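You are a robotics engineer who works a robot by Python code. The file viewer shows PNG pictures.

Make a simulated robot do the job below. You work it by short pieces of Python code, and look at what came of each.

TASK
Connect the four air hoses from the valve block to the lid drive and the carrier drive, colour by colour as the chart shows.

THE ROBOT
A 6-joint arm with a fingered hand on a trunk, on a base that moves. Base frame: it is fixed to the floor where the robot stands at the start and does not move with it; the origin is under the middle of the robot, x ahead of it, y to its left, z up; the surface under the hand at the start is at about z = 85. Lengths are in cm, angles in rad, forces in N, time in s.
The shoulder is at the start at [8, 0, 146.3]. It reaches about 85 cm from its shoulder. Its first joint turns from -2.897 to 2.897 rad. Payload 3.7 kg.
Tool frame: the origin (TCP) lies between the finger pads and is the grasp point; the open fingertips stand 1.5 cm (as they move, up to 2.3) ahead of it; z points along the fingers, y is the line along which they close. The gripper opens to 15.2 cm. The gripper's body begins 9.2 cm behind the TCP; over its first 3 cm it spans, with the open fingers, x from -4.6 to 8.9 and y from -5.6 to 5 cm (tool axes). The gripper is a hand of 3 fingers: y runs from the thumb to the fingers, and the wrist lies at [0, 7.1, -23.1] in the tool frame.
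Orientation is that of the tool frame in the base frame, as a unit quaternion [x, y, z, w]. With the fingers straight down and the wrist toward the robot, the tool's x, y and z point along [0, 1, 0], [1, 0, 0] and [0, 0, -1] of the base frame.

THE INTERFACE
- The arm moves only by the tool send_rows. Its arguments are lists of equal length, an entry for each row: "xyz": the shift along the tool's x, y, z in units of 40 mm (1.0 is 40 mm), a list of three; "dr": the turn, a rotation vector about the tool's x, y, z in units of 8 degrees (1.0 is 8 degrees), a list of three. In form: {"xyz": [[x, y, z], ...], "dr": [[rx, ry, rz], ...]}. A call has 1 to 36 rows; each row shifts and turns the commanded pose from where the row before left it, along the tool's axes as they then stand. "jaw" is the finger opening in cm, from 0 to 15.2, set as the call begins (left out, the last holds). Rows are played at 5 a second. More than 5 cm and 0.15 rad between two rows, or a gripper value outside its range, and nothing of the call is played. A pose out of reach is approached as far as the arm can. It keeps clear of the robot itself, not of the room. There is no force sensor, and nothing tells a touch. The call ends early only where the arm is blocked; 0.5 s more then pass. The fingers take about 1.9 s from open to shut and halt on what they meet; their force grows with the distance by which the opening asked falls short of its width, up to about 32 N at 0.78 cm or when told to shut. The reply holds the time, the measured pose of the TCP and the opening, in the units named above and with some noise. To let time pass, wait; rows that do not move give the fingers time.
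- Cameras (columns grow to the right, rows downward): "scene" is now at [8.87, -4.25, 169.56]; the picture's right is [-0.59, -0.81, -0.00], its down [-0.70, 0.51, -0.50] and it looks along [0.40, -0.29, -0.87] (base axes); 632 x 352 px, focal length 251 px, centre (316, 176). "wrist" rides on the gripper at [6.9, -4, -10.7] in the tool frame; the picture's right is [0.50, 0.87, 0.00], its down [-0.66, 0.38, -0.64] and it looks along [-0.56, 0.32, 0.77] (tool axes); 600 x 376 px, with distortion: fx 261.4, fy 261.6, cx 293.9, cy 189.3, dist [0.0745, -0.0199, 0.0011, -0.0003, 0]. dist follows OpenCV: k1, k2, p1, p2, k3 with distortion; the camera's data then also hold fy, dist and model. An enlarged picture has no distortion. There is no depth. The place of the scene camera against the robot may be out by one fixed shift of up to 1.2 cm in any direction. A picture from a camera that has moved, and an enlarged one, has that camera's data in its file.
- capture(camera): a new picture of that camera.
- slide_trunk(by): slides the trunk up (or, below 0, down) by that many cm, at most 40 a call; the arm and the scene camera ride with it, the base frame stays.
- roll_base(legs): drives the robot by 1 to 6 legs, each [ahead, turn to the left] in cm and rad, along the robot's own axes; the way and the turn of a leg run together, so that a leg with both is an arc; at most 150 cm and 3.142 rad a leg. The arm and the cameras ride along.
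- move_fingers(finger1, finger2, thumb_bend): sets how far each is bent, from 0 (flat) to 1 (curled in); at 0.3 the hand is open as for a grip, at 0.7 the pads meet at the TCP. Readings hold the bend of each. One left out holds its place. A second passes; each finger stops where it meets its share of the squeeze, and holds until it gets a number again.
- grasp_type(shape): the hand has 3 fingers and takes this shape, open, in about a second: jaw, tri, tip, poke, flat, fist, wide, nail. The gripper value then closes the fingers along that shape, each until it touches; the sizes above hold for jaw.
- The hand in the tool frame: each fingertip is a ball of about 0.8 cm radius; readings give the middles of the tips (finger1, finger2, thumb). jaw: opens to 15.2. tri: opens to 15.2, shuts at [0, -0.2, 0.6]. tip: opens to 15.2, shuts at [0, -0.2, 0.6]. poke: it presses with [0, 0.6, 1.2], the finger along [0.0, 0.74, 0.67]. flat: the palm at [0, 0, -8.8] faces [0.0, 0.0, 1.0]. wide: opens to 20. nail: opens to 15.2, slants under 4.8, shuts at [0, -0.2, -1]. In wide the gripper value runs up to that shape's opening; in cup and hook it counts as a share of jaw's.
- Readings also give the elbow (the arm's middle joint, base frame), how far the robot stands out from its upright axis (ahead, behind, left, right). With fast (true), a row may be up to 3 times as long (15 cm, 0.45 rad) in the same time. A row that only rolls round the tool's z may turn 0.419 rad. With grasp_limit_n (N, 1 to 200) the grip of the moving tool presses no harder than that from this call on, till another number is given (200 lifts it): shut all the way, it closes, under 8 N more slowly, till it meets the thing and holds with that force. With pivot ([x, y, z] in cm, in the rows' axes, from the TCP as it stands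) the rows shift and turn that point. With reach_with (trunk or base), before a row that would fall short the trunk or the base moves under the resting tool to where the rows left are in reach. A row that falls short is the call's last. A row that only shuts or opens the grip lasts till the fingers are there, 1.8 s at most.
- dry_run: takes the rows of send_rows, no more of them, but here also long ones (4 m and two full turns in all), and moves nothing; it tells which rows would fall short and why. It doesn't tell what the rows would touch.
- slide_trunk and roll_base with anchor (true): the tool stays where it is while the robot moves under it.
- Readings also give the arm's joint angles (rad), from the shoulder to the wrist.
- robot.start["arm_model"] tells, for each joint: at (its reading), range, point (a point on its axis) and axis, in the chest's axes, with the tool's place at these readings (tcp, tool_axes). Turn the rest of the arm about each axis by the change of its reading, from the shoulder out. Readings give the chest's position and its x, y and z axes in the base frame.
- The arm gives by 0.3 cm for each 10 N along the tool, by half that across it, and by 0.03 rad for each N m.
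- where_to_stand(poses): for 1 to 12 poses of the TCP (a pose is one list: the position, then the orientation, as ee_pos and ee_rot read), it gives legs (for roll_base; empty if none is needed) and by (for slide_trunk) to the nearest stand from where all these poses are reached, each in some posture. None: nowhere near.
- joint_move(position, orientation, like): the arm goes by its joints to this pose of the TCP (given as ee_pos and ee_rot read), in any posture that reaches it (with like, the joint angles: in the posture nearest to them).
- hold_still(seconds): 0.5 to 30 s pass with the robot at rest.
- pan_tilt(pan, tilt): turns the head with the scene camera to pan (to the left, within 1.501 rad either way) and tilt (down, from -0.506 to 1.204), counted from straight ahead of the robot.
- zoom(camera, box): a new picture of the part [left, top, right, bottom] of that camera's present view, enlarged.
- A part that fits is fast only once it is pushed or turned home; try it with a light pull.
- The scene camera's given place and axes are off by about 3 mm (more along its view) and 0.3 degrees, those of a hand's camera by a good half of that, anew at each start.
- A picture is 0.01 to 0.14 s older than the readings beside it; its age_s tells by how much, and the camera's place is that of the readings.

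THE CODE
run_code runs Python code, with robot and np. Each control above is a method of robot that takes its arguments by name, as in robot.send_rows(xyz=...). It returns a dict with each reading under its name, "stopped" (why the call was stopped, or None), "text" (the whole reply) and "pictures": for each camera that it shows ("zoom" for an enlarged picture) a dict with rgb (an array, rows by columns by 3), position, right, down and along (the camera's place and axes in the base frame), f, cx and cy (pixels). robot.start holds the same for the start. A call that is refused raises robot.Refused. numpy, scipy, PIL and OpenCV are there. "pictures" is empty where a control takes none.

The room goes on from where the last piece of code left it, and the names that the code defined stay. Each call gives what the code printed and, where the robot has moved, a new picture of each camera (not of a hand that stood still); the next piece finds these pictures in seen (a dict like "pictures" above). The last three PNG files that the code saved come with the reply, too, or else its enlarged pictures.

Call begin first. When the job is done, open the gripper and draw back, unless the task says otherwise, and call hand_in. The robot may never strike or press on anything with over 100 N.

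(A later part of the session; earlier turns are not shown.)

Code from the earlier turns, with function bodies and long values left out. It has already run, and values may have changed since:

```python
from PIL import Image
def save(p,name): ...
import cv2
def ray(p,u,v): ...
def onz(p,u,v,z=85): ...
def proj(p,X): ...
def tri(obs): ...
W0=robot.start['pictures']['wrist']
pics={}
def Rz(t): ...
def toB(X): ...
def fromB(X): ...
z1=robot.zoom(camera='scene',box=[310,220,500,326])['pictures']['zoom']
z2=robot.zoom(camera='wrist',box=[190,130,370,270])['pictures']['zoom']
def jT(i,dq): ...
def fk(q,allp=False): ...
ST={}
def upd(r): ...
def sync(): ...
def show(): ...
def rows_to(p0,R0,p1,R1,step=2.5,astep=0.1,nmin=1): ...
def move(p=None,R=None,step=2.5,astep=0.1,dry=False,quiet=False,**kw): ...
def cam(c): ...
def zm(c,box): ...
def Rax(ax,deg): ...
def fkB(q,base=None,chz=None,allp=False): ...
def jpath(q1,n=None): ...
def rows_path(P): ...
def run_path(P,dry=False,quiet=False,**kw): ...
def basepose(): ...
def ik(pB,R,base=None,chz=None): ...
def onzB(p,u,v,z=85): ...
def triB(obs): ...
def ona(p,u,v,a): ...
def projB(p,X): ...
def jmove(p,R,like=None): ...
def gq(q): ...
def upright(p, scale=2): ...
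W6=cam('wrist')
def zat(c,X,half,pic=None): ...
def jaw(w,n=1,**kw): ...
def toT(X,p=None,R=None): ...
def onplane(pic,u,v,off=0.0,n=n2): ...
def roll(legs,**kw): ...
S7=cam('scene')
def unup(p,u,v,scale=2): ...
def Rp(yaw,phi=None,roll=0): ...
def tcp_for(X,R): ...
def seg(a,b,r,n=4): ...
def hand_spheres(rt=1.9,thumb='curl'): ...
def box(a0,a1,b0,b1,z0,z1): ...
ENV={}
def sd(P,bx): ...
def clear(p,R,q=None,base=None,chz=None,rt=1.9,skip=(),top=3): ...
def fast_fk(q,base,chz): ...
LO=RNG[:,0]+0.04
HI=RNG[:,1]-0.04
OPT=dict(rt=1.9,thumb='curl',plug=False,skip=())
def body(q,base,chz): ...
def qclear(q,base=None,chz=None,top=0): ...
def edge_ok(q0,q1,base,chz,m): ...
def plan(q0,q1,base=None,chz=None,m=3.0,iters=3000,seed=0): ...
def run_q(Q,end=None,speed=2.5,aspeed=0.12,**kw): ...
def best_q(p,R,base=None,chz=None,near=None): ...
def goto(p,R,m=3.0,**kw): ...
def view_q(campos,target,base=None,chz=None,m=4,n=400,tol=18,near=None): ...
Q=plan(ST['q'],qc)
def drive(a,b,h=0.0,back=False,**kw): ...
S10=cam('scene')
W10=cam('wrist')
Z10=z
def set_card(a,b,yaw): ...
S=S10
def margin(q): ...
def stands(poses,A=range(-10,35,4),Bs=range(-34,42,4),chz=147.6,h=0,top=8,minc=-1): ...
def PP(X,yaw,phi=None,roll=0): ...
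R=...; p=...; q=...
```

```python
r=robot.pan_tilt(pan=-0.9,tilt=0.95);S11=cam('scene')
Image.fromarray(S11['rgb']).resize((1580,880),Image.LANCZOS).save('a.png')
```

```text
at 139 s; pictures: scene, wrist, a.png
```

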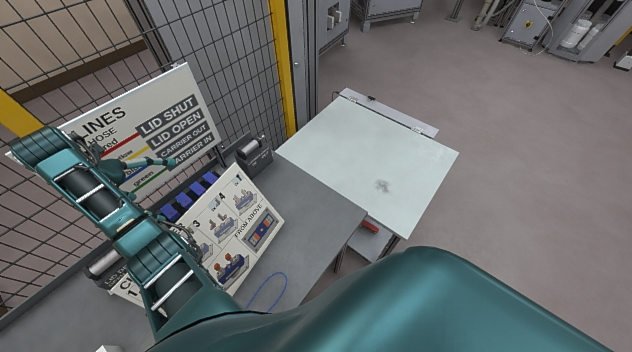

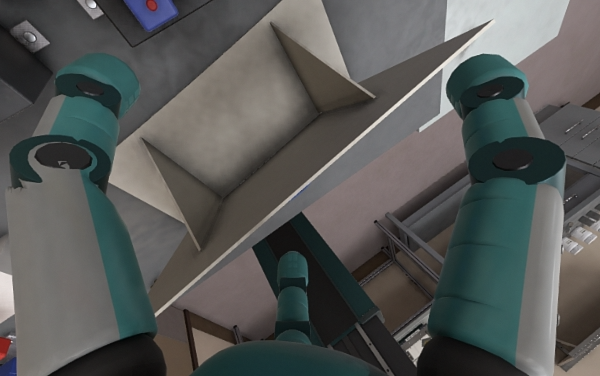

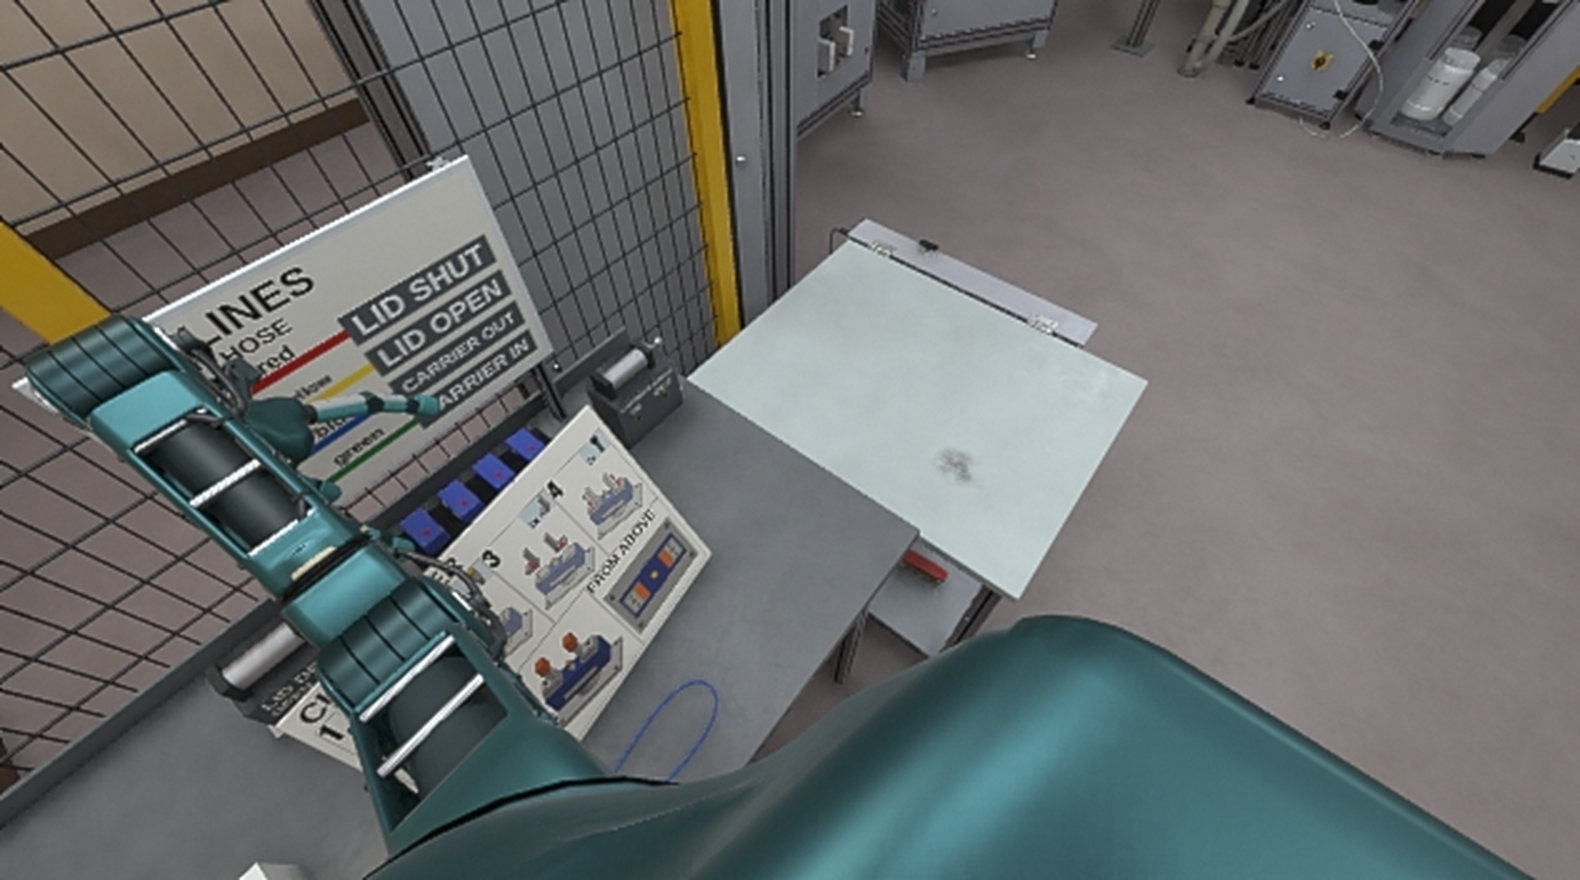

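```python
L1=pics['look1']
print('FL',triB([(S11,1017/2.5,596/2.5),(S7,1127/2.5,474/2.5),(L1,1075-632,233)]))
print('FR',triB([(S11,1147/2.5,382/2.5),(S7,1412/2.5,422/2.5),(L1,1147-632,168)]))
print('stain',triB([(S11,957/2.5,464/2.5),(S7,1154/2.5,374/2.5),(L1,1061-632,182),(S10,534,309)]))
print('bench FR',triB([(S11,917/2.5,531/2.5),(S7,1080/2.5,364/2.5),(S10,492,318)]))
print('BR',onzB(S11,850/2.5,240/2.5,76),'BL',onzB(S11,690/2.5,378/2.5,76))
print('card TR',triB([(Z10,472,46),(W10,494.5,19),(S11,587/2.5,405/2.5)]))
print('card BR',onzB(S11,711/2.5,553/2.5,85.3),'TL',onzB(S11,277/2.5,727/2.5,111),onzB(Z10,79,93,111))
print('edge from wrist',onzB(W10,494.5,19,111),onzB(W10,390/2.5,786/2.5,111))
print('orig TL',onzB(z2,167,233,111),onzB(z1,66,155,111),'orig foot',onzB(W0,599-810/2.5,375-680/2.5,85.3), onzB(W6,*unup(W6,548,887),85.3))
```

```text
FL (array([ 14.38, -75.2 ,  71.45]), array([0.6 , 0.28, 0.33]))
FR (array([  14.45, -133.7 ,   73.1 ]), array([0.23, 0.06, 0.18]))
stain (array([ 35.24, -91.57,  72.68]), array([0.37, 0.17, 0.22, 0.25]))
bench FR (array([ 31.59, -68.64,  84.31]), array([0.18, 0.01, 0.18]))
BR [  87.63 -130.67   76.  ] BL [ 87.16 -74.17  76.  ]
card TR (array([ 68.52, -43.17, 111.62]), array([0.23, 0.43, 0.2 ]))
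card BR [ 53.86 -45.78  85.3 ] TL [ 62.42  -1.6  111.  ] [ 62.97  -1.53 111.  ]
edge from wrist [ 68.05 -43.39 111.  ] [ 62.24  -5.64 111.  ]
orig TL [ 62.2   -0.95 111.  ] [ 62.4   -2.06 111.  ] orig foot [65.69 -0.81 85.3 ] [46.47 -0.86 85.3 ]
at 139 s; pictures: none, as the robot has not moved
```

```python
ENV['side']=box(13.5,90,-135,-74,66,72.5)
ENV['post']=box(92,100,-78,-66,0,220)
def card_pose(top,yaw,depth=1.5,sgn=1,lean=30):
    Rc=Rz(np.radians(yaw));l=np.radians(lean)
    s=Rc@np.array([-np.sin(l),0,-np.cos(l)]);n=Rc@np.array([-np.cos(l),0,np.sin(l)])*sgn
    R=np.array([np.cross(n,s),n,s]).T
    return np.array(top,float)+s*depth+n*0.2,R
CT=np.array([65.2,-22.4,111.1])
for sgn in (1,-1):
    g=card_pose(CT,8.6,sgn=sgn);pre=card_pose(CT,8.6,-6,sgn=sgn);up=(g[0]+[0,0,5],g[1])
    print(sgn,stands([g,pre,up],A=range(-6,30,2),Bs=range(-50,0,2),top=14))
```

```text
1 [(0.14, 14, -50), (0.14, 8, -8), (0.13, 10, -2), (0.13, 8, -6), (0.12, 8, -10), (0.11, 8, -12), (0.1, 14, -48), (0.1, 12, -46), (0.1, 10, -4), (0.08, 10, -6), (0.08, 8, -14), (0.07, 16, -50), (0.06, 14, -46), (0.06, 12, -44)]
-1 []
at 139 s; pictures: none, as the robot has not moved
```

```python
LEGS=np.array([[36.7,72.2],[37,-64.8],[17.4,-78.3],[90,72],[90,-65]])
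def base_clear(a,b,h):
    d=np.linalg.norm(LEGS-[a,b],axis=1).min()-30.4-2.9
    d=min(d,78-b-30.4)
    C=np.array([[-6.9,11.6,0],[-6.9,-11.6,0],[-21.5,11.6,0],[-21.5,-11.6,0]])@Rz(h).T+[a,b,83]
    d=min(d,sd(C,ENV['table']).min());C[:,2]=70;d=min(d,sd(C,ENV['side']).min())
    return d
def foot_ok(top,yaw,m=2):
    F=np.array([[-14.9,21,0],[-14.9,-21,0],[3.8,21,0],[3.8,-21,0]])@Rz(np.radians(yaw)).T+top
    return F[:,0].min()>14.4+m and F[:,1].max()<-75.2-m
g=card_pose(CT,8.6);pre=card_pose(CT,8.6,-6);up=(g[0]+[0,0,5],g[1])
res=[]
for h in (-0.6,-0.9,-1.2):
  for a in range(4,24,2):
    for b in range(-48,-28,2):
        bc=base_clear(a,b,h)
        if bc<1.5: continue
        for chz in (147.6,142,136):
            qs=[best_q(p,R,(a,b,h),chz) for p,R in (g,pre,up)]
            if any(q is None for q in qs): continue
            res.append((round(float(min(margin(q) for q in qs)),2),a,b,h,chz,round(float(bc),1),np.round(qs[0],2).tolist()))
for r_ in sorted(res)[::-1][:10]: print(r_)
```

```text
(0.07, 14, -38, -0.9, 147.6, 2.0, [-1.32, 0.92, 0.0, 0.92, -0.05, -1.67, -2.88])
(0.07, 12, -40, -0.6, 147.6, 1.9, [-1.02, 0.94, 0.0, 0.88, -0.05, -1.65, -2.88])
(0.05, 16, -36, -1.2, 147.6, 2.3, [-1.6, 0.91, 0.0, 0.95, -0.04, -1.69, -2.9])
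(0.04, 16, -36, -0.9, 147.6, 2.3, [-1.3, 0.82, 0.0, 1.14, -0.04, -1.79, -2.91])
(0.04, 14, -38, -0.6, 147.6, 2.0, [-1.0, 0.83, 0.0, 1.11, -0.04, -1.77, -2.9])
(0.04, 12, -38, -0.6, 147.6, 3.4, [-0.99, 0.91, 0.0, 0.95, -0.04, -1.69, -2.91])
(0.04, 12, -40, -0.6, 142, 1.9, [-1.02, 0.99, 0.0, 0.99, -0.05, -1.81, -2.89])
(0.03, 18, -34, -1.2, 147.6, 2.9, [-1.58, 0.81, 0.0, 1.16, -0.04, -1.8, -2.92])
(0.03, 14, -36, -0.9, 147.6, 3.6, [-1.28, 0.89, 0.0, 0.99, -0.04, -1.71, -2.92])
(0.02, 16, -34, -1.2, 147.6, 4.0, [-1.57, 0.88, 0.0, 1.01, -0.04, -1.72, -2.93])
at 139 s; pictures: none, as the robot has not moved
```

```python
set_card(50.5,-24.6,8.6)
def sweep(legs,q=None,base=None,chz=None):
    b0,z0=basepose();a,b,h=b0 if base is None else base;chz=z0 if chz is None else chz;q=ST['q'] if q is None else q
    mc=(99,);mb=99
    for d,t in legs:
        n=int(max(abs(d)/2,abs(t)/0.03))+1
        for i in range(n):
            a+=d/n*np.cos(h+t/n/2);b+=d/n*np.sin(h+t/n/2);h+=t/n
            mc=min(mc,qclear(q,(a,b,h),chz,top=1)[0]);mb=min(mb,base_clear(a,b,h))
    return mc,round(float(mb),1),np.array([a,b,h])
def safe_roll(legs,m=4,mb=2.0,**kw):
    s=sweep(legs);print('sweep',s)
    assert s[0][0]>=m and s[1]>=mb,'not clear'
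    return roll(legs,**kw)
OPT.update(rt=8.4,thumb='open')
H=-np.pi/2
for b in (2,-1,-4):
  for a in (14,15.5):
    print(a,b,[None if q is None else np.round(q,2).tolist() for q in [best_q(p,R,(a,b,H),147.6) for p,R in (pre,g,up)]])
for top in ([40,-84,98.1],[42,-86,98.1]):
  for b in (-28,-32):
    for chz in (147.6,140):
      P_=[card_pose(np.array(top)+[0,0,dz],90) for dz in (0,6,16)]
      print(top,foot_ok(np.array(top),90),b,chz,[None if q is None else np.round(q,2).tolist() for q in [best_q(p,R,(15,b,H),chz) for p,R in P_]])
qt=np.array([0,0.65,0,1.75,0,-1.9,2.4]);print(fast_fk(qt,*basepose())[0],qclear(qt,top=3))
```

```text
14 2 [None, [-1.29, 1.05, 0.0, 0.64, 0.07, -1.53, 2.72], [-1.29, 1.08, 0.0, 0.78, 0.07, -1.69, 2.73]]
15.5 2 [[-1.31, 1.24, 0.0, 0.48, 0.07, -1.55, 2.74], [-1.29, 0.97, 0.0, 0.83, 0.07, -1.63, 2.72], [-1.29, 1.0, 0.0, 0.93, 0.07, -1.78, 2.73]]
14 -1 [None, [-1.35, 1.0, 0.0, 0.74, 0.06, -1.58, 2.77], [-1.35, 1.04, 0.0, 0.86, 0.06, -1.74, 2.78]]
15.5 -1 [[-1.36, 1.17, 0.0, 0.62, 0.06, -1.63, 2.79], [-1.34, 0.93, 0.0, 0.91, 0.06, -1.67, 2.77], [-1.34, 0.97, 0.0, 1.0, 0.07, -1.81, 2.78]]
14 -4 [None, [-1.4, 0.97, 0.0, 0.82, 0.06, -1.62, 2.83], [-1.4, 1.01, 0.0, 0.92, 0.06, -1.77, 2.83]]
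15.5 -4 [[-1.41, 1.13, 0.0, 0.71, 0.05, -1.67, 2.84], [-1.39, 0.9, 0.0, 0.96, 0.06, -1.7, 2.83], [-1.39, 0.95, 0.0, 1.06, 0.06, -1.84, 2.83]]
[40, -84, 98.1] True -28 147.6 [[-0.52, 0.67, 0.0, 0.94, 0.09, -1.76, 0.53], [-0.52, 0.67, 0.0, 1.16, 0.09, -1.98, 0.55], None]
[40, -84, 98.1] True -28 140 [None, None, None]
[40, -84, 98.1] True -32 147.6 [[-0.56, 0.53, 0.0, 1.19, 0.1, -1.87, 0.59], None, None]
[40, -84, 98.1] True -32 140 [None, None, None]
[42, -86, 98.1] True -28 147.6 [[-0.54, 0.82, 0.0, 0.64, 0.09, -1.61, 0.53], [-0.54, 0.78, 0.0, 0.94, 0.09, -1.87, 0.56], None]
[42, -86, 98.1] True -28 140 [[-0.54, 0.79, 0.0, 1.0, 0.09, -1.93, 0.56], None, None]
[42, -86, 98.1] True -32 147.6 [[-0.58, 0.64, 0.0, 0.99, 0.1, -1.78, 0.59], None, None]
[42, -86, 98.1] True -32 140 [None, None, None]
[ 67.26 -21.04 116.76] [(5.25, 'card', 'f2'), (10.61, 'strut', 'f2'), (11.01, 'chart', 'cam')]
at 139 s; pictures: none, as the robot has not moved
```

```python
def legs_to(a,b,h=0.0,back=False):
    (a0,b0,h0),_=basepose();d=np.hypot(a-a0,b-b0);t=np.arctan2(b-b0,a-a0)
    w=lambda t:(t+np.pi)%(2*np.pi)-np.pi
    if back: t=w(t+np.pi);d=-d
    return [[0,w(t-h0)],[d,0],[0,w(h-t)]]
QT=np.array([0,0.75,0,1.95,0,-1.92,2.6]);print(fast_fk(QT,*basepose())[0],qclear(QT,top=3))
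Q=plan(ST['q'],QT,m=4);print(np.array(Q))
L=legs_to(14,-37,-0.85);print(L,sweep(L,QT))
```

```text
[ 69.06 -19.53 125.82] [(10.33, 'card', 'f2'), (11.03, 'chart', 'th'), (15.73, 'fence', 'th')]
[[ 0.    0.85  0.    1.34 -0.   -1.8   2.4 ]
 [ 0.    0.75  0.    1.95  0.   -1.92  2.6 ]]
[[0, np.float64(-1.4383771303141337)], [np.float64(22.39997188731124), 0], [0, np.float64(0.586689891099835)]] ((10.37, 'card', 'f2'), 2.8, array([ 14.  , -37.  ,  -0.85]))
at 139 s; pictures: none, as the robot has not moved
```

```python
run_q(Q)
safe_roll(L[:1]);L=legs_to(14,-36.5,-0.85);safe_roll(L)
print(base_clear(*basepose()[0]))
r=robot.pan_tilt(pan=0.6,tilt=0.95)
```

```text
t 140.5 p [ 68.91 -19.46 125.79] cmd [ 69.06 -19.53 125.82] rot err deg 0.4 open 15.01 q [ 0.    0.74  0.    1.96  0.   -1.92  2.6 ] base [ 11.23 -14.49] 0.003 chestz 147.69 stopped None
sweep ((10.28, 'card', 'f2'), 9.5, array([ 10.97, -14.79,  -1.44]))
t 144.6 p [ 13.36 -72.91 125.69] cmd [ 13.36 -72.91 125.69] rot err deg 0.0 open 15.01 q [-0.    0.74  0.    1.96  0.   -1.92  2.6 ] base [ 11.12 -14.89] -1.444 chestz 147.69 stopped None
chest ((np.float64(10.99812650167828), np.float64(-14.79390460470399), np.float64(-1.448437385465165)), np.float64(147.69)) stands out [67.0, 26.8, 30.4, 30.4]
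sweep ((32.86, 'card', 'upper'), 3.2, array([ 14.  , -36.5 ,  -0.85]))
t 148.4 p [ 48.76 -83.5  125.75] cmd [ 48.76 -83.5  125.75] rot err deg 0.0 open 15.01 q [-0.    0.74  0.    1.96  0.   -1.92  2.6 ] base [ 14.08 -36.83] -0.849 chestz 147.71 stopped None
chest ((np.float64(14.041863353297058), np.float64(-36.982515782019654), np.float64(-0.8481051348113409)), np.float64(147.71)) stands out [67.0, 26.8, 30.4, 30.4]
2.7678314638719343
at 150 s; pictures: scene, wrist
```

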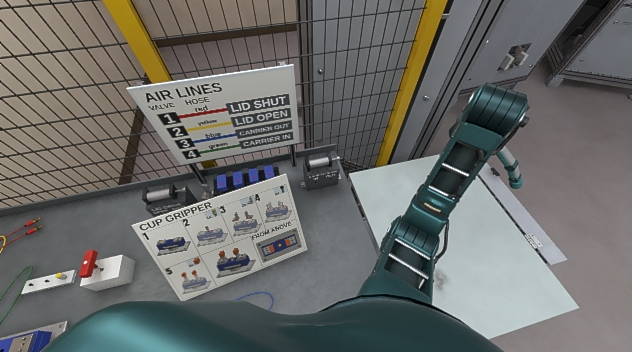

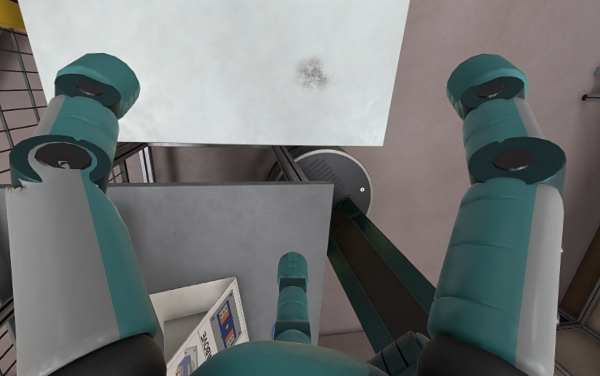

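```python
S12=cam('scene');W12=cam('wrist')
print('card TL',onzB(S12,131.5,225,111.1),'TR',onzB(S12,286,174,111.1),'BL',onzB(S12,182,301,85.3),'BR',onzB(S12,308,251,85.3))
print('wrist foot',onzB(W12,235,277,85.3), 'side FL',onzB(W12,383,146,72),'bench FR',onzB(W12,334,184,85))
PT_=np.array([38,-93,98.1])
p,R=card_pose(PT_+[0,0,8],-82);print(best_q(p,R),[best_q(*card_pose(PT_+[0,0,dz],-82),chz=z) for dz,z in ((0,147.7),(0,136),(18,147.7))])
ST['q']
goto(np.array([42,-88,105.]),ST['cR'])
W13=cam('wrist')
```

```text
card TL [ 62.52  -1.16 111.1 ] TR [ 68.85 -43.21 111.1 ] BL [47.54 -3.85 85.3 ] BR [ 53.27 -45.64  85.3 ]
wrist foot [ 53.89 -45.09  85.3 ] side FL [ 13.97 -74.4   72.  ] bench FR [ 31.5  -68.24  85.  ]
None [None, array([ 0.38,  1.06,  0.  ,  0.57, -0.03, -1.46, -2.94]), array([ 0.38,  1.07,  0.  ,  0.78, -0.03, -1.68, -2.95])]
t 153.0 p [ 41.95 -88.03 104.88] cmd [ 42. -88. 105.] rot err deg 0.48 open 15.01 q [ 0.2   0.35  0.    1.72  0.15 -1.3   2.42] base [ 14.08 -36.83] -0.85 chestz 147.71 stopped None
[(19.45, 'table', 'f2'), (28.3, 'side', 'f2')]
at 153 s; pictures: scene, wrist
```

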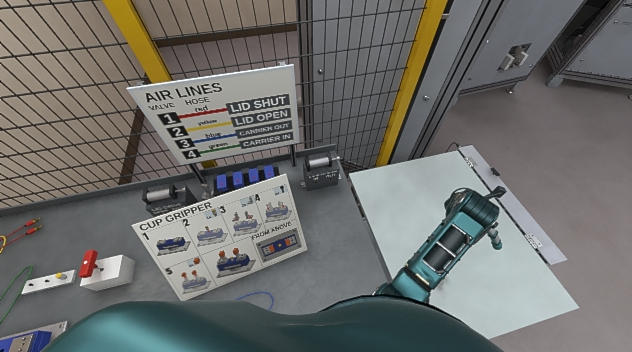

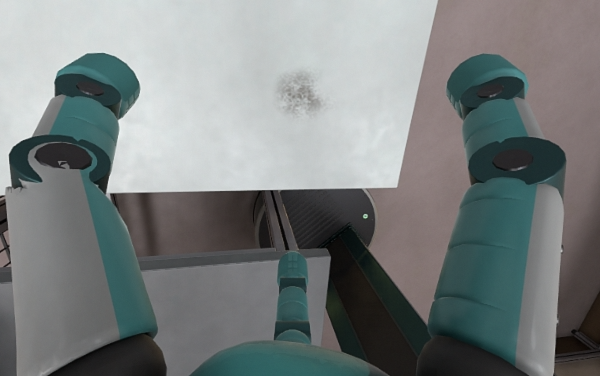

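```python
print(triB([(W12,383,146),(W13,397.3,187),(S7,1127/2.5,474/2.5),(S11,1017/2.5,596/2.5)]),triB([(W12,383,146),(W13,397.3,187)]))
def trunk(by,**kw):
    r=upd(robot.slide_trunk(by=float(by),**kw));sync();show();return r
jaw(2.0);OPT.update(rt=1.9,thumb='open')
R=Rp(140,0);goto(np.array([40,-86,98.]),R)
trunk(-18)
move([40,-86,75.6])
for z in np.arange(75.3,72.4,-0.25):
    r=move([40,-86,z],quiet=True);dz=ST['p'][2]-z
    print(round(z,2),round(dz,2),[f[2] for f in r['fingertips']])
    if z<75.2 and dz-dz0>0.15: break
    if z>75.2: dz0=dz
move([40,-86,80])
```

```text
(array([ 14.19, -74.66,  72.43]), array([0.17, 0.06, 0.4 , 0.55])) (array([ 13.76, -74.34,  71.66]), array([0.02, 0.02]))
t 156.9 p [ 39.85 -85.9   97.9 ] cmd [ 40. -86.  98.] rot err deg 0.35 open 1.96 q [ 0.35  0.36  0.    1.49  0.33 -1.24  2.64] base [ 14.08 -36.83] -0.85 chestz 147.71 stopped None
[(18.24, 'table', 'f2'), (23.89, 'side', 'th')]
t 159.6 p [ 39.84 -85.94  79.98] cmd [ 39.84 -85.94  79.98] rot err deg 0.0 open 1.96 q [ 0.35  0.36  0.    1.5   0.33 -1.24  2.64] base [ 14.08 -36.83] -0.85 chestz 129.76 stopped None
t 160.4 p [ 40.03 -85.88  75.6 ] cmd [ 40.  -86.   75.6] rot err deg 0.28 open 1.96 q [ 0.34  0.35  0.    1.34  0.35 -1.09  2.58] base [ 14.08 -36.83] -0.85 chestz 129.76 stopped None
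75.3 -0.16 [0.63, 0.58, 0.61]
75.05 0.05 [0.63, 0.58, 0.61]
t 162.5 p [ 39.92 -85.8   80.02] cmd [ 40. -86.  80.] rot err deg 0.2 open 1.96 q [ 0.34  0.36  0.    1.5   0.32 -1.24  2.64] base [ 14.08 -36.83] -0.85 chestz 129.76 stopped None
at 162 s; pictures: scene, wrist
```

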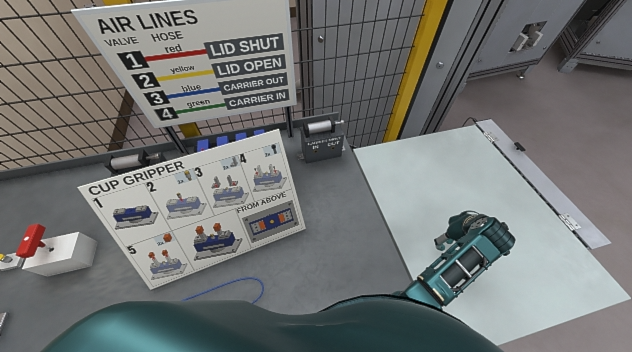

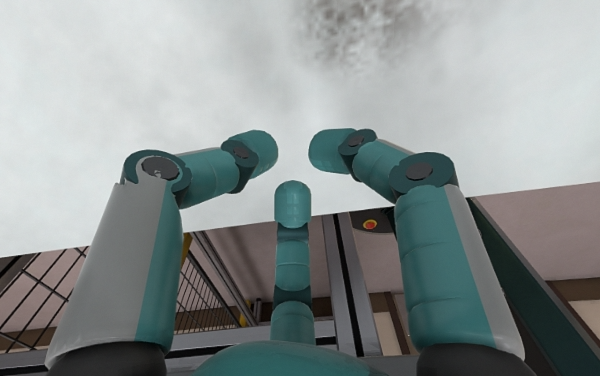

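```python
move([40,-86,74.9])
for z in np.arange(74.6,72.3,-0.25):
    r=move([40,-86,z],quiet=True);dz=ST['p'][2]-z
    print(round(z,2),ST['p'],round(dz,2),[f[2] for f in r['fingertips']])
    if dz>0.35 or min(f[2] for f in r['fingertips'])<0.35: break
move([40,-86,80])
```

```text
t 163.4 p [ 40.05 -85.82  74.92] cmd [ 40.  -86.   74.9] rot err deg 0.26 open 1.96 q [ 0.34  0.35  0.    1.32  0.35 -1.06  2.57] base [ 14.08 -36.83] -0.85 chestz 129.76 stopped None
74.6 [ 40.03 -85.79  74.64] 0.04 [0.63, 0.58, 0.61]
74.35 [ 40.16 -85.87  74.38] 0.03 [0.63, 0.58, 0.61]
74.1 [ 39.93 -85.92  74.04] -0.06 [0.63, 0.58, 0.61]
73.85 [ 40.   -85.84  73.79] -0.06 [0.63, 0.58, 0.61]
73.6 [ 39.96 -86.01  73.58] -0.02 [0.63, 0.58, 0.61]
73.35 [ 39.98 -86.04  73.56] 0.21 [0.63, 0.58, 0.61]
73.1 [ 40.11 -85.96  73.52] 0.42 [0.63, 0.65, 0.61]
t 168.3 p [ 40.04 -85.81  79.95] cmd [ 40. -86.  80.] rot err deg 0.01 open 1.83 q [ 0.34  0.36  0.    1.5   0.32 -1.24  2.64] base [ 14.08 -36.83] -0.85 chestz 129.67 stopped None
at 168 s; pictures: scene, wrist
```

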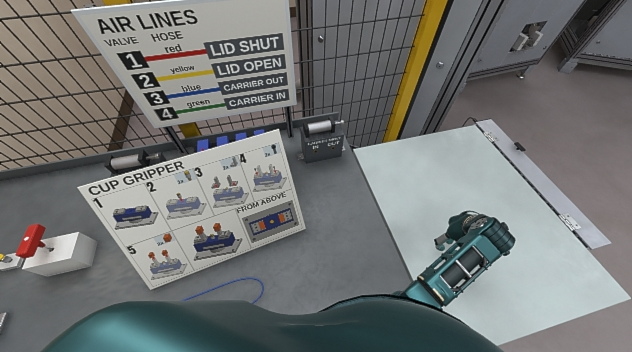

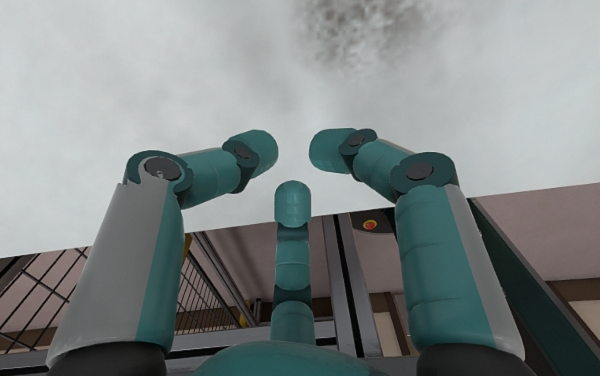

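```python
trunk(18)
move([40,-84,108])
jaw(5.0);OPT.update(rt=3.4,thumb='open')
CT=np.array([65.4,-22.4,111.1])
pre=card_pose(CT,8.6,-5.5);q=best_q(*pre);print(q,qclear(q,top=3))
goto(*pre,m=4)
W14=cam('wrist');im=cv2.resize(W14['rgb'],None,fx=2,fy=2,interpolation=cv2.INTER_CUBIC)
e=Rz(np.radians(8.6))@np.array([0,1,0])
for s in np.arange(-21,21.1,3):
    u,v=projB(W14,CT+e*s)*2
    if abs(u)<3000 and abs(v)<3000: cv2.circle(im,(int(u),int(v)),3,(255,0,0),-1)
Image.fromarray(im).save('a.png')
```

```text
t 171.1 p [ 40.08 -85.91  97.97] cmd [ 40.08 -85.91  97.97] rot err deg 0.0 open 1.83 q [ 0.34  0.36  0.    1.49  0.32 -1.24  2.64] base [ 14.08 -36.83] -0.85 chestz 147.72 stopped None
t 172.4 p [ 39.88 -84.17 108.04] cmd [ 40. -84. 108.] rot err deg 0.16 open 1.83 q [ 0.33  0.41  0.    1.81  0.3  -1.59  2.77] base [ 14.08 -36.83] -0.85 chestz 147.71 stopped None
[-1.23  1.1   0.    0.75 -0.04 -1.68 -2.92] [(4.04, 'card', 'f1'), (8.1, 'chart', 'cam'), (12.8, 'fence', 'cam')]
t 187.3 p [ 67.74 -21.87 116.16] cmd [ 67.95 -22.01 115.96] rot err deg 0.44 open 4.71 q [-1.23  1.09  0.    0.8  -0.04 -1.71 -2.92] base [ 14.08 -36.83] -0.85 chestz 147.67 stopped None
[(4.1, 'card', 'f2'), (8.4, 'chart', 'cam')]
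at 187 s; pictures: scene, wrist, a.png
```

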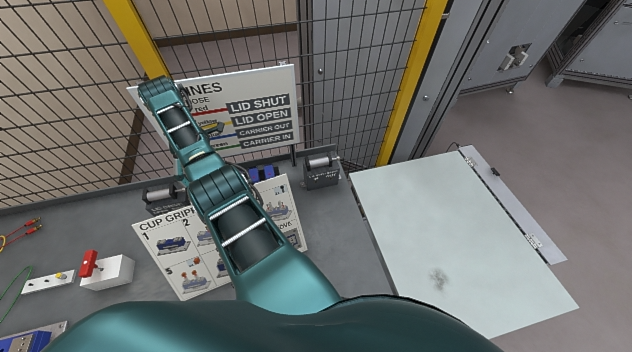

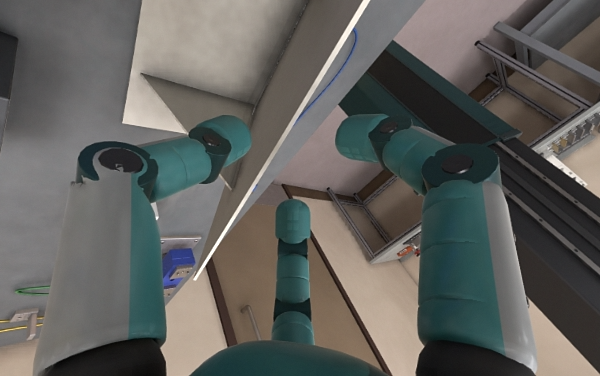

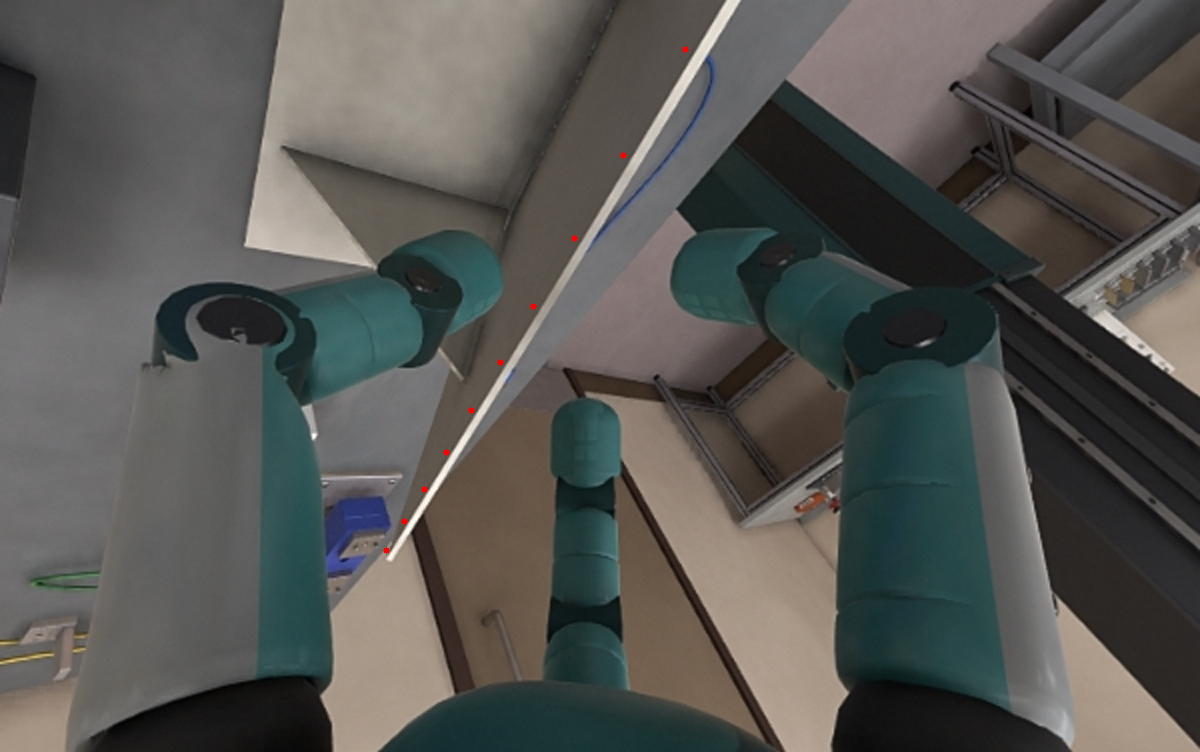

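```python
A=onzB(W14,733/2,0,111.15);B=onzB(W14,390/2,558/2,111.15);print(A,B,np.degrees(np.arctan2(A[0]-B[0],B[1]-A[1])))
e=(A-B)/np.linalg.norm(A-B);CT=B+e*21;print(CT)
YAW0=np.degrees(np.arctan2(A[0]-B[0],B[1]-A[1]))
move(*card_pose(CT,YAW0,-2),step=1.2)
move(*card_pose(CT,YAW0,2.0),step=1.0)
r=jaw(2.0);print(r['fingertips'])
r=jaw(0,n=8,grasp_limit_n=7);print(r['opening'],r['fingertips'])
r=jaw(0,n=3,grasp_limit_n=200);print(r['opening'],r['fingertips']);show()
```

```text
[ 66.01 -29.79 111.15] [ 61.68  -0.77 111.15] 8.488353619828178
[ 64.78 -21.54 111.15]
t 188.4 p [ 65.36 -21.54 113.14] cmd [ 65.6  -21.42 112.98] rot err deg 0.33 open 4.71 q [-1.26  0.96  0.    0.95 -0.05 -1.74 -2.9 ] base [ 14.08 -36.83] -0.85 chestz 147.67 stopped None
t 189.8 p [ 63.39 -21.78 109.76] cmd [ 63.62 -21.72 109.52] rot err deg 0.35 open 4.71 q [-1.27  0.85  0.    1.06 -0.05 -1.74 -2.88] base [ 14.08 -36.83] -0.85 chestz 147.67 stopped None
[[1.62, 0.88, 0.47], [-1.51, 0.84, 0.54], [0.0, -1.66, 0.65]]
0.39 [[0.65, 0.38, 0.61], [-0.6, 0.31, 0.61], [0.03, -1.24, 0.66]]
0.41 [[0.46, 0.29, 0.43], [-0.45, 0.33, 0.59], [0.01, -0.95, 0.5]]
t 195.0 p [ 63.39 -21.77 109.59] cmd [ 63.62 -21.72 109.52] rot err deg 0.2 open 0.41 q [-1.27  0.85  0.    1.05 -0.05 -1.74 -2.89] base [ 14.08 -36.83] -0.85 chestz 147.66 stopped None
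at 195 s; pictures: scene, wrist
```

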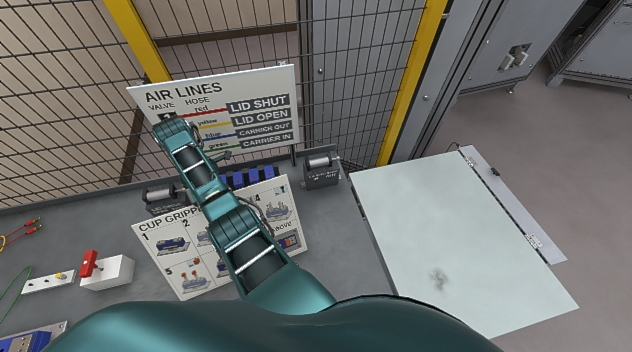

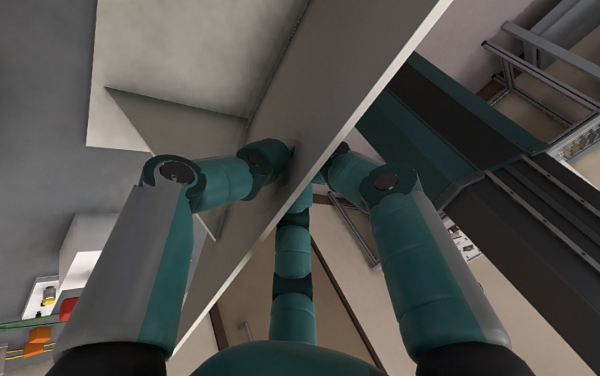

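```python
G0=(ST['cp'].copy(),ST['cR'].copy());Wg0=cam('wrist')
move(ST['cp']+[0,0,1.5],step=0.4);Wg1=cam('wrist')
move(ST['cp']+[0,0,2.5],step=0.5);upd(robot.hold_still(seconds=1.0));Wg2=cam('wrist')
Image.fromarray(np.vstack([np.hstack([Wg0['rgb'],Wg1['rgb']]),np.hstack([Wg2['rgb'],Wg2['rgb']])])).save('a.png');print(ST['r']['fingertips'])
```

```text
t 196.3 p [ 63.37 -21.78 111.22] cmd [ 63.62 -21.72 111.02] rot err deg 0.21 open 0.41 q [-1.27  0.87  0.    1.07 -0.05 -1.78 -2.89] base [ 14.08 -36.83] -0.85 chestz 147.66 stopped None
t 198.2 p [ 63.36 -21.75 113.65] cmd [ 63.62 -21.72 113.52] rot err deg 0.21 open 0.42 q [-1.26  0.9   0.    1.12 -0.05 -1.85 -2.89] base [ 14.08 -36.83] -0.85 chestz 147.66 stopped None
[[0.46, 0.29, 0.43], [-0.45, 0.33, 0.59], [0.08, -1.06, 0.43]]
at 199 s; pictures: scene, wrist, a.png
```

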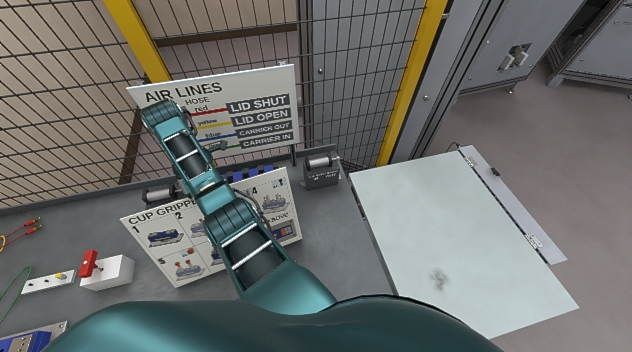

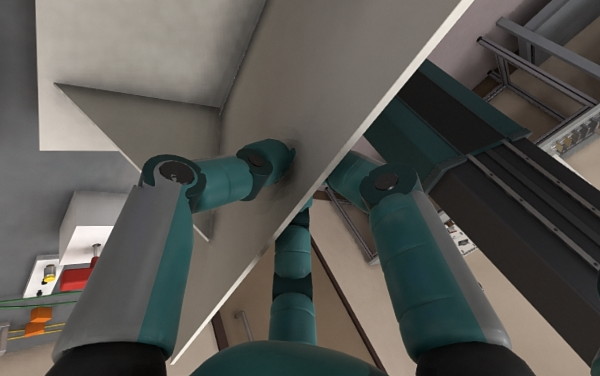

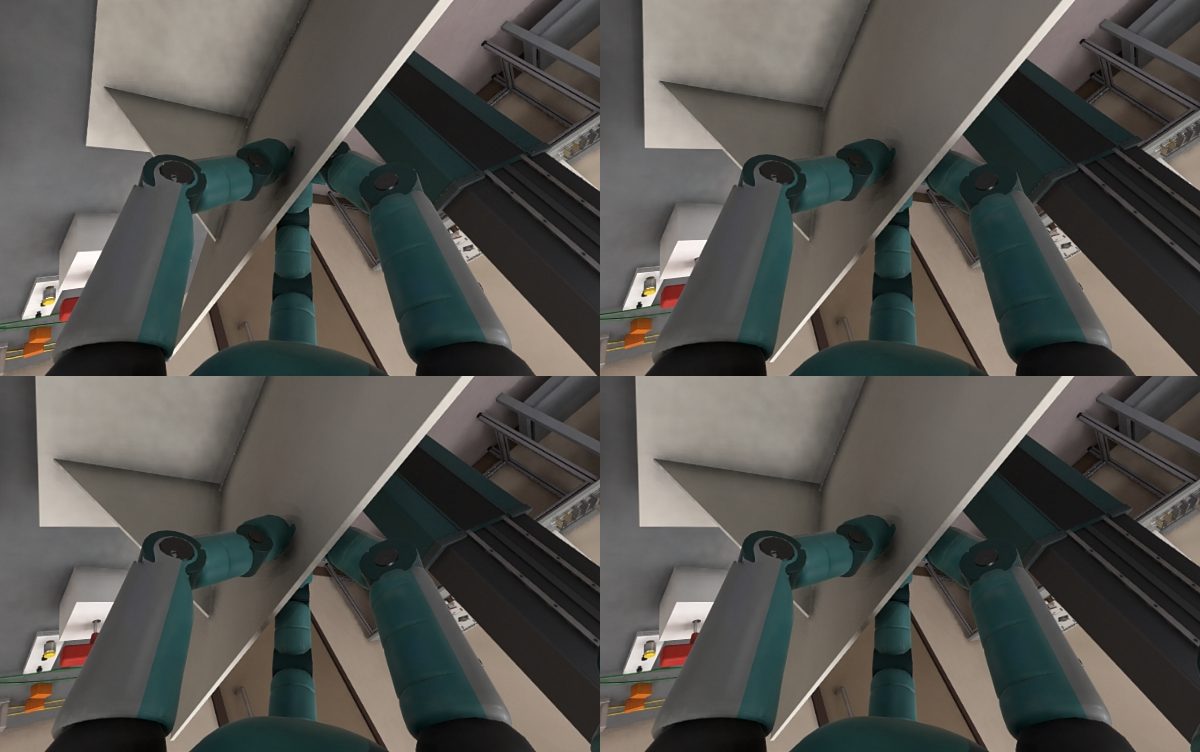

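```python
b_,z_=basepose();SH=np.array([b_[0]+8*np.cos(b_[2]),b_[1]+8*np.sin(b_[2])])
def card_pts(pinch,yaw,th,depth=2.5):
    # card points rel. to the pinch, hanging angle th (deg)
    loc=np.array([[14.85,21,25.9],[14.85,-21,25.9],[0,21,0],[0,-21,0],[18.7,21,0.3],[18.7,-21,0.3]])-np.array([14.85-depth*0.5,0,25.9-depth*0.866])
    return loc@Rax('y',-th).T@Rz(np.radians(yaw)).T+pinch
pin=ST['p']+ST['R']@np.array([0,-0.35,0.5]);S15=cam('scene')
for th in (0,10,14,18):
    C=card_pts(pin,YAW0,th);print(th,projB(Wg2,C[4]),projB(Wg2,C[0]),projB(S15,C[2]),projB(S15,C[3]),C[3],C[5])
print(np.linalg.norm(ST['cp'][:2]-SH))
for r_ in (47,45,43,41):
  for lean in (30,36):
    d=(ST['cp'][:2]-SH);d/=np.linalg.norm(d);p=np.r_[SH+d*r_,114];R=card_pose(CT,YAW0,lean=lean)[1]
    print(r_,lean,[np.round(q,2) for q in ik(p,R)])
```

```text
0 [ 94.04 149.88] [167.93 356.25] [172.95 301.91] [304.69 248.38] [ 53.06 -44.52  89.31] [ 71.55 -41.76  89.61]
10 [ 47.73 153.25] [173.27 356.55] [174.81 288.93] [300.43 239.19] [ 57.34 -43.88  87.31] [ 75.5  -41.17  90.85]
14 [ 26.91 156.17] [175.44 356.38] [175.16 283.67] [298.71 235.29] [ 59.13 -43.61  86.72] [ 77.01 -40.94  91.54]
18 [  4.63 160.2 ] [177.61 356.05] [175.32 278.39] [296.99 231.29] [ 60.97 -43.33  86.27] [ 78.47 -40.72  92.33]
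48.99252582258746
47 30 [array([-1.26,  0.84,  0.  ,  1.25, -0.05, -1.92, -2.9 ])]
47 36 [array([-1.25,  0.91,  0.  ,  1.07, -0.02, -1.91, -2.9 ])]
45 30 [array([-1.26,  0.78,  0.  ,  1.38, -0.05, -1.99, -2.9 ])]
45 36 [array([-1.25,  0.84,  0.  ,  1.22, -0.02, -1.99, -2.9 ])]
43 30 []
43 36 []
41 30 []
41 36 []
at 199 s; pictures: none, as the robot has not moved
```

```python
C=card_pts(pin,YAW0,11.5)
pts=np.vstack([np.linspace(C[i],C[j],12) for i,j in ((0,1),(2,3),(4,5),(0,2),(1,3),(2,4),(3,5))])
CARD_T=(pts-ST['p'])@ST['R']
def card_clear(q,base,chz,skip=('card','strut','table')):
    p,R=fast_fk(q,base,chz)[:2];P=CARD_T@R.T+p
    return min((round(float(sd(P,b).min()),1),k) for k,b in ENV.items() if k not in skip),P
b_,z_=basepose()
d=(ST['cp'][:2]-SH);d/=np.linalg.norm(d);p=np.r_[SH+d*46.3,114.0];qA=best_q(p,ST['cR']);print(qA)
def sim(seq,q,base):
    q=q.copy();base=list(base)
    for kind,v in seq:
        m=(99,)
        for i in range(12):
            if kind=='s': q[0]+=v/12
            else: base[0]+=v/12*np.cos(base[2]);base[1]+=v/12*np.sin(base[2])
            c,P=card_clear(q,base,z_);m=min(m,c)
        print(kind,v,m,'pinch',fast_fk(q,base,z_)[0],'front',P[12],P[23],'rear',P[24],P[35])
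SEQ=[('d',-8),('s',0.17),('d',-10),('s',0.9),('d',9),('s',0.3),('d',9),('s',0.28)]
sim(SEQ,qA,b_)
```

```text
[-1.26  0.82  0.    1.3  -0.05 -1.95 -2.9 ]
d -8 (3.6, 'valve') pinch [ 55.9  -16.87 114.  ] front [44.43  2.63 87.38] [ 50.5  -38.93  87.46] rear [62.5   5.28 91.41] [ 68.57 -36.28  91.49]
s 0.17 (7.7, 'key') pinch [ 58.65 -24.23 114.  ] front [50.65 -3.07 87.38] [ 49.6  -45.06  87.46] rear [68.91 -3.52 91.41] [ 67.86 -45.51  91.49]
d -10 (8.2, 'key') pinch [ 52.04 -16.72 114.  ] front [44.04  4.43 87.38] [ 42.99 -37.55  87.46] rear [62.29  3.99 91.41] [ 61.25 -38.    91.49]
s 0.9 (5.4, 'valve') pinch [ 44.97 -56.36 114.  ] front [ 56.57 -36.94  87.38] [ 23.03 -62.22  87.46] rear [ 67.57 -51.52  91.41] [ 34.03 -76.8   91.49]
d 9 (3.5, 'car') pinch [ 50.92 -63.12 114.  ] front [ 62.52 -43.69  87.38] [ 28.98 -68.97  87.46] rear [ 73.52 -58.27  91.41] [ 39.98 -83.55  91.49]
s 0.3 (4.1, 'car') pinch [ 41.23 -72.98 114.  ] front [ 58.05 -57.85  87.38] [ 18.53 -72.09  87.46] rear [ 64.25 -75.03  91.41] [ 24.73 -89.27  91.49]
d 9 (12.1, 'car') pinch [ 47.18 -79.74 114.  ] front [ 64.   -64.61  87.38] [ 24.48 -78.85  87.46] rear [ 70.2  -81.79  91.41] [ 30.68 -96.03  91.49]
s 0.28 (13.0, 'car') pinch [ 35.87 -85.98 114.  ] front [ 56.21 -76.09  87.38] [ 14.3  -78.85  87.46] rear [ 57.42 -94.31  91.41] [ 15.52 -97.07  91.49]
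at 199 s; pictures: none, as the robot has not moved
```

```python
def swing(v,speed=1.5):
    b,z=basepose();sh=np.array([b[0]+8*np.cos(b[2]),b[1]+8*np.sin(b[2]),0]);n=int(np.ceil(abs(v)*np.linalg.norm((ST['cp']-sh)[:2])/speed))+2
    S=(1-np.cos(np.linspace(0,np.pi,n+1)))/2
    run_path([(sh+Rz(-v*s)@(ST['cp']-sh),Rz(-v*s)@ST['cR']) for s in S])
move(np.r_[SH+d*46.6,114.5],step=0.6)
roll([[-8,0]]);swing(0.27);roll([[-10,0]]);swing(0.8)
r=robot.pan_tilt(pan=0.2,tilt=1.0)
```

```text
t 200.6 p [ 61.25 -22.71 114.54] cmd [ 61.46 -22.74 114.5 ] rot err deg 0.18 open 0.42 q [-1.26  0.83  0.    1.3  -0.05 -1.96 -2.9 ] base [ 14.08 -36.83] -0.85 chestz 147.66 stopped None
t 202.3 p [ 55.82 -16.51 114.63] cmd [ 55.82 -16.51 114.63] rot err deg 0.0 open 0.42 q [-1.26  0.83  0.    1.3  -0.05 -1.96 -2.9 ] base [  9.04 -30.79] -0.846 chestz 147.72 stopped None
chest ((np.float64(8.768903937663204), np.float64(-30.708896491603777), np.float64(-0.8480052036174959)), np.float64(147.72)) stands out [34.3, 26.8, 55.0, 30.4]
t 205.0 p [ 59.82 -28.35 114.67] cmd [ 59.7  -28.38 114.63] rot err deg 0.32 open 0.42 q [-1.    0.83  0.    1.3  -0.05 -1.96 -2.9 ] base [  9.06 -30.82] -0.846 chestz 147.67 stopped None
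t 206.6 p [ 52.94 -20.65 114.84] cmd [ 52.94 -20.65 114.84] rot err deg 0.0 open 0.42 q [-1.    0.83  0.    1.3  -0.05 -1.96 -2.9 ] base [  2.1  -23.55] -0.847 chestz 147.85 stopped None
chest ((np.float64(1.8730285238002133), np.float64(-22.88742589609043), np.float64(-0.8473056645538244)), np.float64(147.85)) stands out [46.1, 26.8, 49.4, 30.4]
t 212.3 p [ 45.33 -56.19 114.59] cmd [ 44.97 -55.98 114.84] rot err deg 0.19 open 0.42 q [-0.2   0.83  0.    1.31 -0.05 -1.96 -2.9 ] base [  2.12 -23.57] -0.847 chestz 147.59 stopped None
at 214 s; pictures: scene, wrist
```

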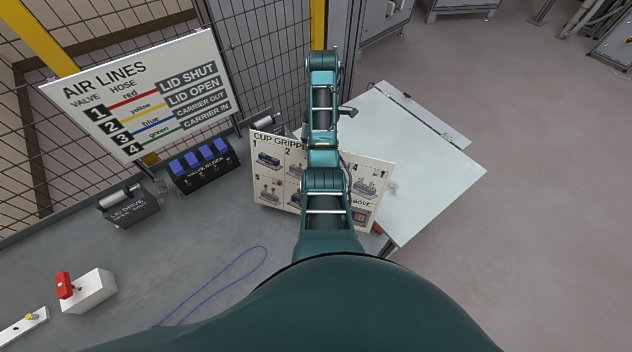

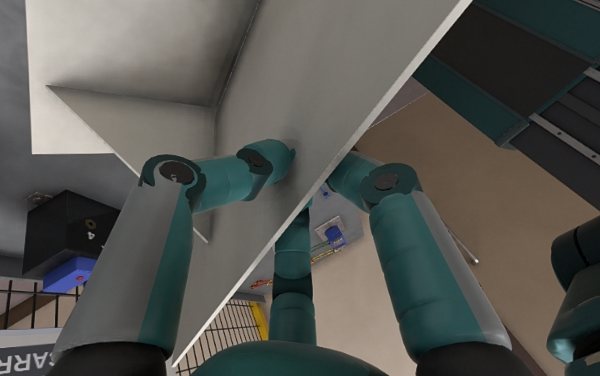

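```python
swing(0.18);roll([[9,0]]);swing(0.22);roll([[8.5,0]]);print(base_clear(*basepose()[0]))
p,R=card_pose([38.5,-92.5,116],-83,2.0);q=best_q(p,R);print(q,p)
move(p,R,step=1.2,astep=0.03)
r=robot.pan_tilt(pan=-0.1,tilt=1.05)
pin=ST['p']+ST['R']@np.array([0,-0.35,0.5]);print(card_pts(pin,-83,14))
```

```text
t 215.5 p [ 39.91 -62.49 114.48] cmd [ 39.59 -62.27 114.84] rot err deg 0.35 open 0.42 q [-0.02  0.82  0.    1.31 -0.05 -1.96 -2.89] base [  2.12 -23.57] -0.847 chestz 147.58 stopped None
t 217.2 p [ 46.19 -69.69 114.16] cmd [ 46.19 -69.69 114.16] rot err deg 0.0 open 0.42 q [-0.02  0.82  0.    1.31 -0.05 -1.96 -2.89] base [  8.29 -29.77] -0.845 chestz 147.7 stopped None
chest ((np.float64(8.547730783915222), np.float64(-30.505224117283717), np.float64(-0.8470058511143979)), np.float64(147.7)) stands out [65.6, 26.8, 30.4, 30.4]
t 219.4 p [ 37.85 -75.61 114.64] cmd [ 38.17 -75.94 114.16] rot err deg 0.4 open 0.42 q [ 0.2   0.83  0.    1.31 -0.04 -1.96 -2.9 ] base [  8.27 -29.75] -0.845 chestz 147.7 stopped None
t 221.1 p [ 43.57 -82.   114.35] cmd [ 43.57 -82.   114.35] rot err deg 0.0 open 0.48 q [ 0.2   0.83  0.    1.31 -0.04 -1.96 -2.9 ] base [ 13.51 -36.39] -0.846 chestz 147.67 stopped None
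chest ((np.float64(13.906593083869076), np.float64(-36.738585557961876), np.float64(-0.8467060311623729)), np.float64(147.67)) stands out [64.6, 26.8, 30.4, 30.4]
3.0421026287944586
[ 0.37  1.05  0.    0.8  -0.04 -1.69 -2.92] [ 38.36 -91.34 114.37]
t 224.0 p [ 38.21 -91.06 114.56] cmd [ 38.36 -91.34 114.37] rot err deg 0.43 open 0.43 q [ 0.37  1.06  0.    0.8  -0.04 -1.69 -2.92] base [ 13.48 -36.35] -0.846 chestz 147.74 stopped None
[[  59.14  -89.24  116.36]
 [  17.46  -94.36  116.36]
 [  58.15  -81.16   87.63]
 [  16.46  -86.28   87.63]
 [  60.35  -99.1    92.45]
 [  18.67 -104.22   92.45]]
at 225 s; pictures: scene, wrist
```

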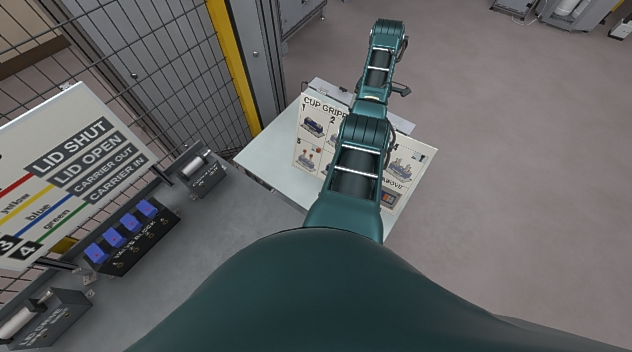

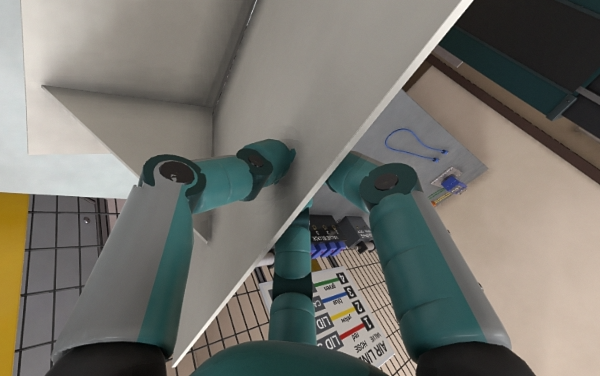

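```python
Rk=ST['cR'].copy();dirk=Rz(np.radians(-83))@np.array([1,0,0.]);F=np.array([37.2,-79,72.1]);off=Rk@np.array([0,-0.35,0.5])
def kp(th,dz=0):
    v=Rax('y',-th)@np.array([13.6,0,23.75]);return F+dirk*v[0]+[0,0,v[2]+dz]-off
for th in (14,7,0): print(kp(th),best_q(kp(th),Rk,chz=136))
trunk(-11.5)
move(kp(14,2.0),Rk,step=1.0);move(kp(14,0),Rk,step=0.4)
run_path([(kp(th),Rk) for th in np.linspace(14,0,16)])
Wk=cam('wrist');Image.fromarray(np.hstack([Wg0['rgb'],Wk['rgb']])).save('a.png')
```

```text
[ 38.1  -86.34  99.04] [ 0.34  0.84  0.    1.12 -0.05 -1.79 -2.9 ]
[ 38.49 -89.47  97.94] [ 0.36  0.97  0.    0.81 -0.04 -1.61 -2.9 ]
[ 38.85 -92.45  96.46] None
t 227.2 p [ 38.22 -91.08 103.2 ] cmd [ 38.22 -91.08 103.2 ] rot err deg 0.0 open 0.43 q [ 0.37  1.06  0.    0.8  -0.04 -1.69 -2.92] base [ 13.49 -36.36] -0.846 chestz 136.23 stopped None
t 228.9 p [ 38.18 -86.29 101.07] cmd [ 38.1  -86.34 101.04] rot err deg 0.55 open 0.43 q [ 0.34  0.86  0.    1.15 -0.04 -1.85 -2.89] base [ 13.49 -36.36] -0.846 chestz 136.23 stopped None
t 230.2 p [ 37.98 -86.33  98.89] cmd [ 38.1  -86.34  99.04] rot err deg 0.73 open 0.43 q [ 0.34  0.84  0.    1.1  -0.04 -1.78 -2.89] base [ 13.48 -36.35] -0.846 chestz 136.23 stopped None
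t 233.6 p [ 38.61 -91.79  96.81] cmd [ 38.85 -92.45  96.46] rot err deg 0.28 open 0.43 q [ 0.37  1.19  0.    0.28 -0.04 -1.29 -2.9 ] base [ 13.48 -36.35] -0.846 chestz 136.23 stopped None
at 234 s; pictures: scene, wrist, a.png
```

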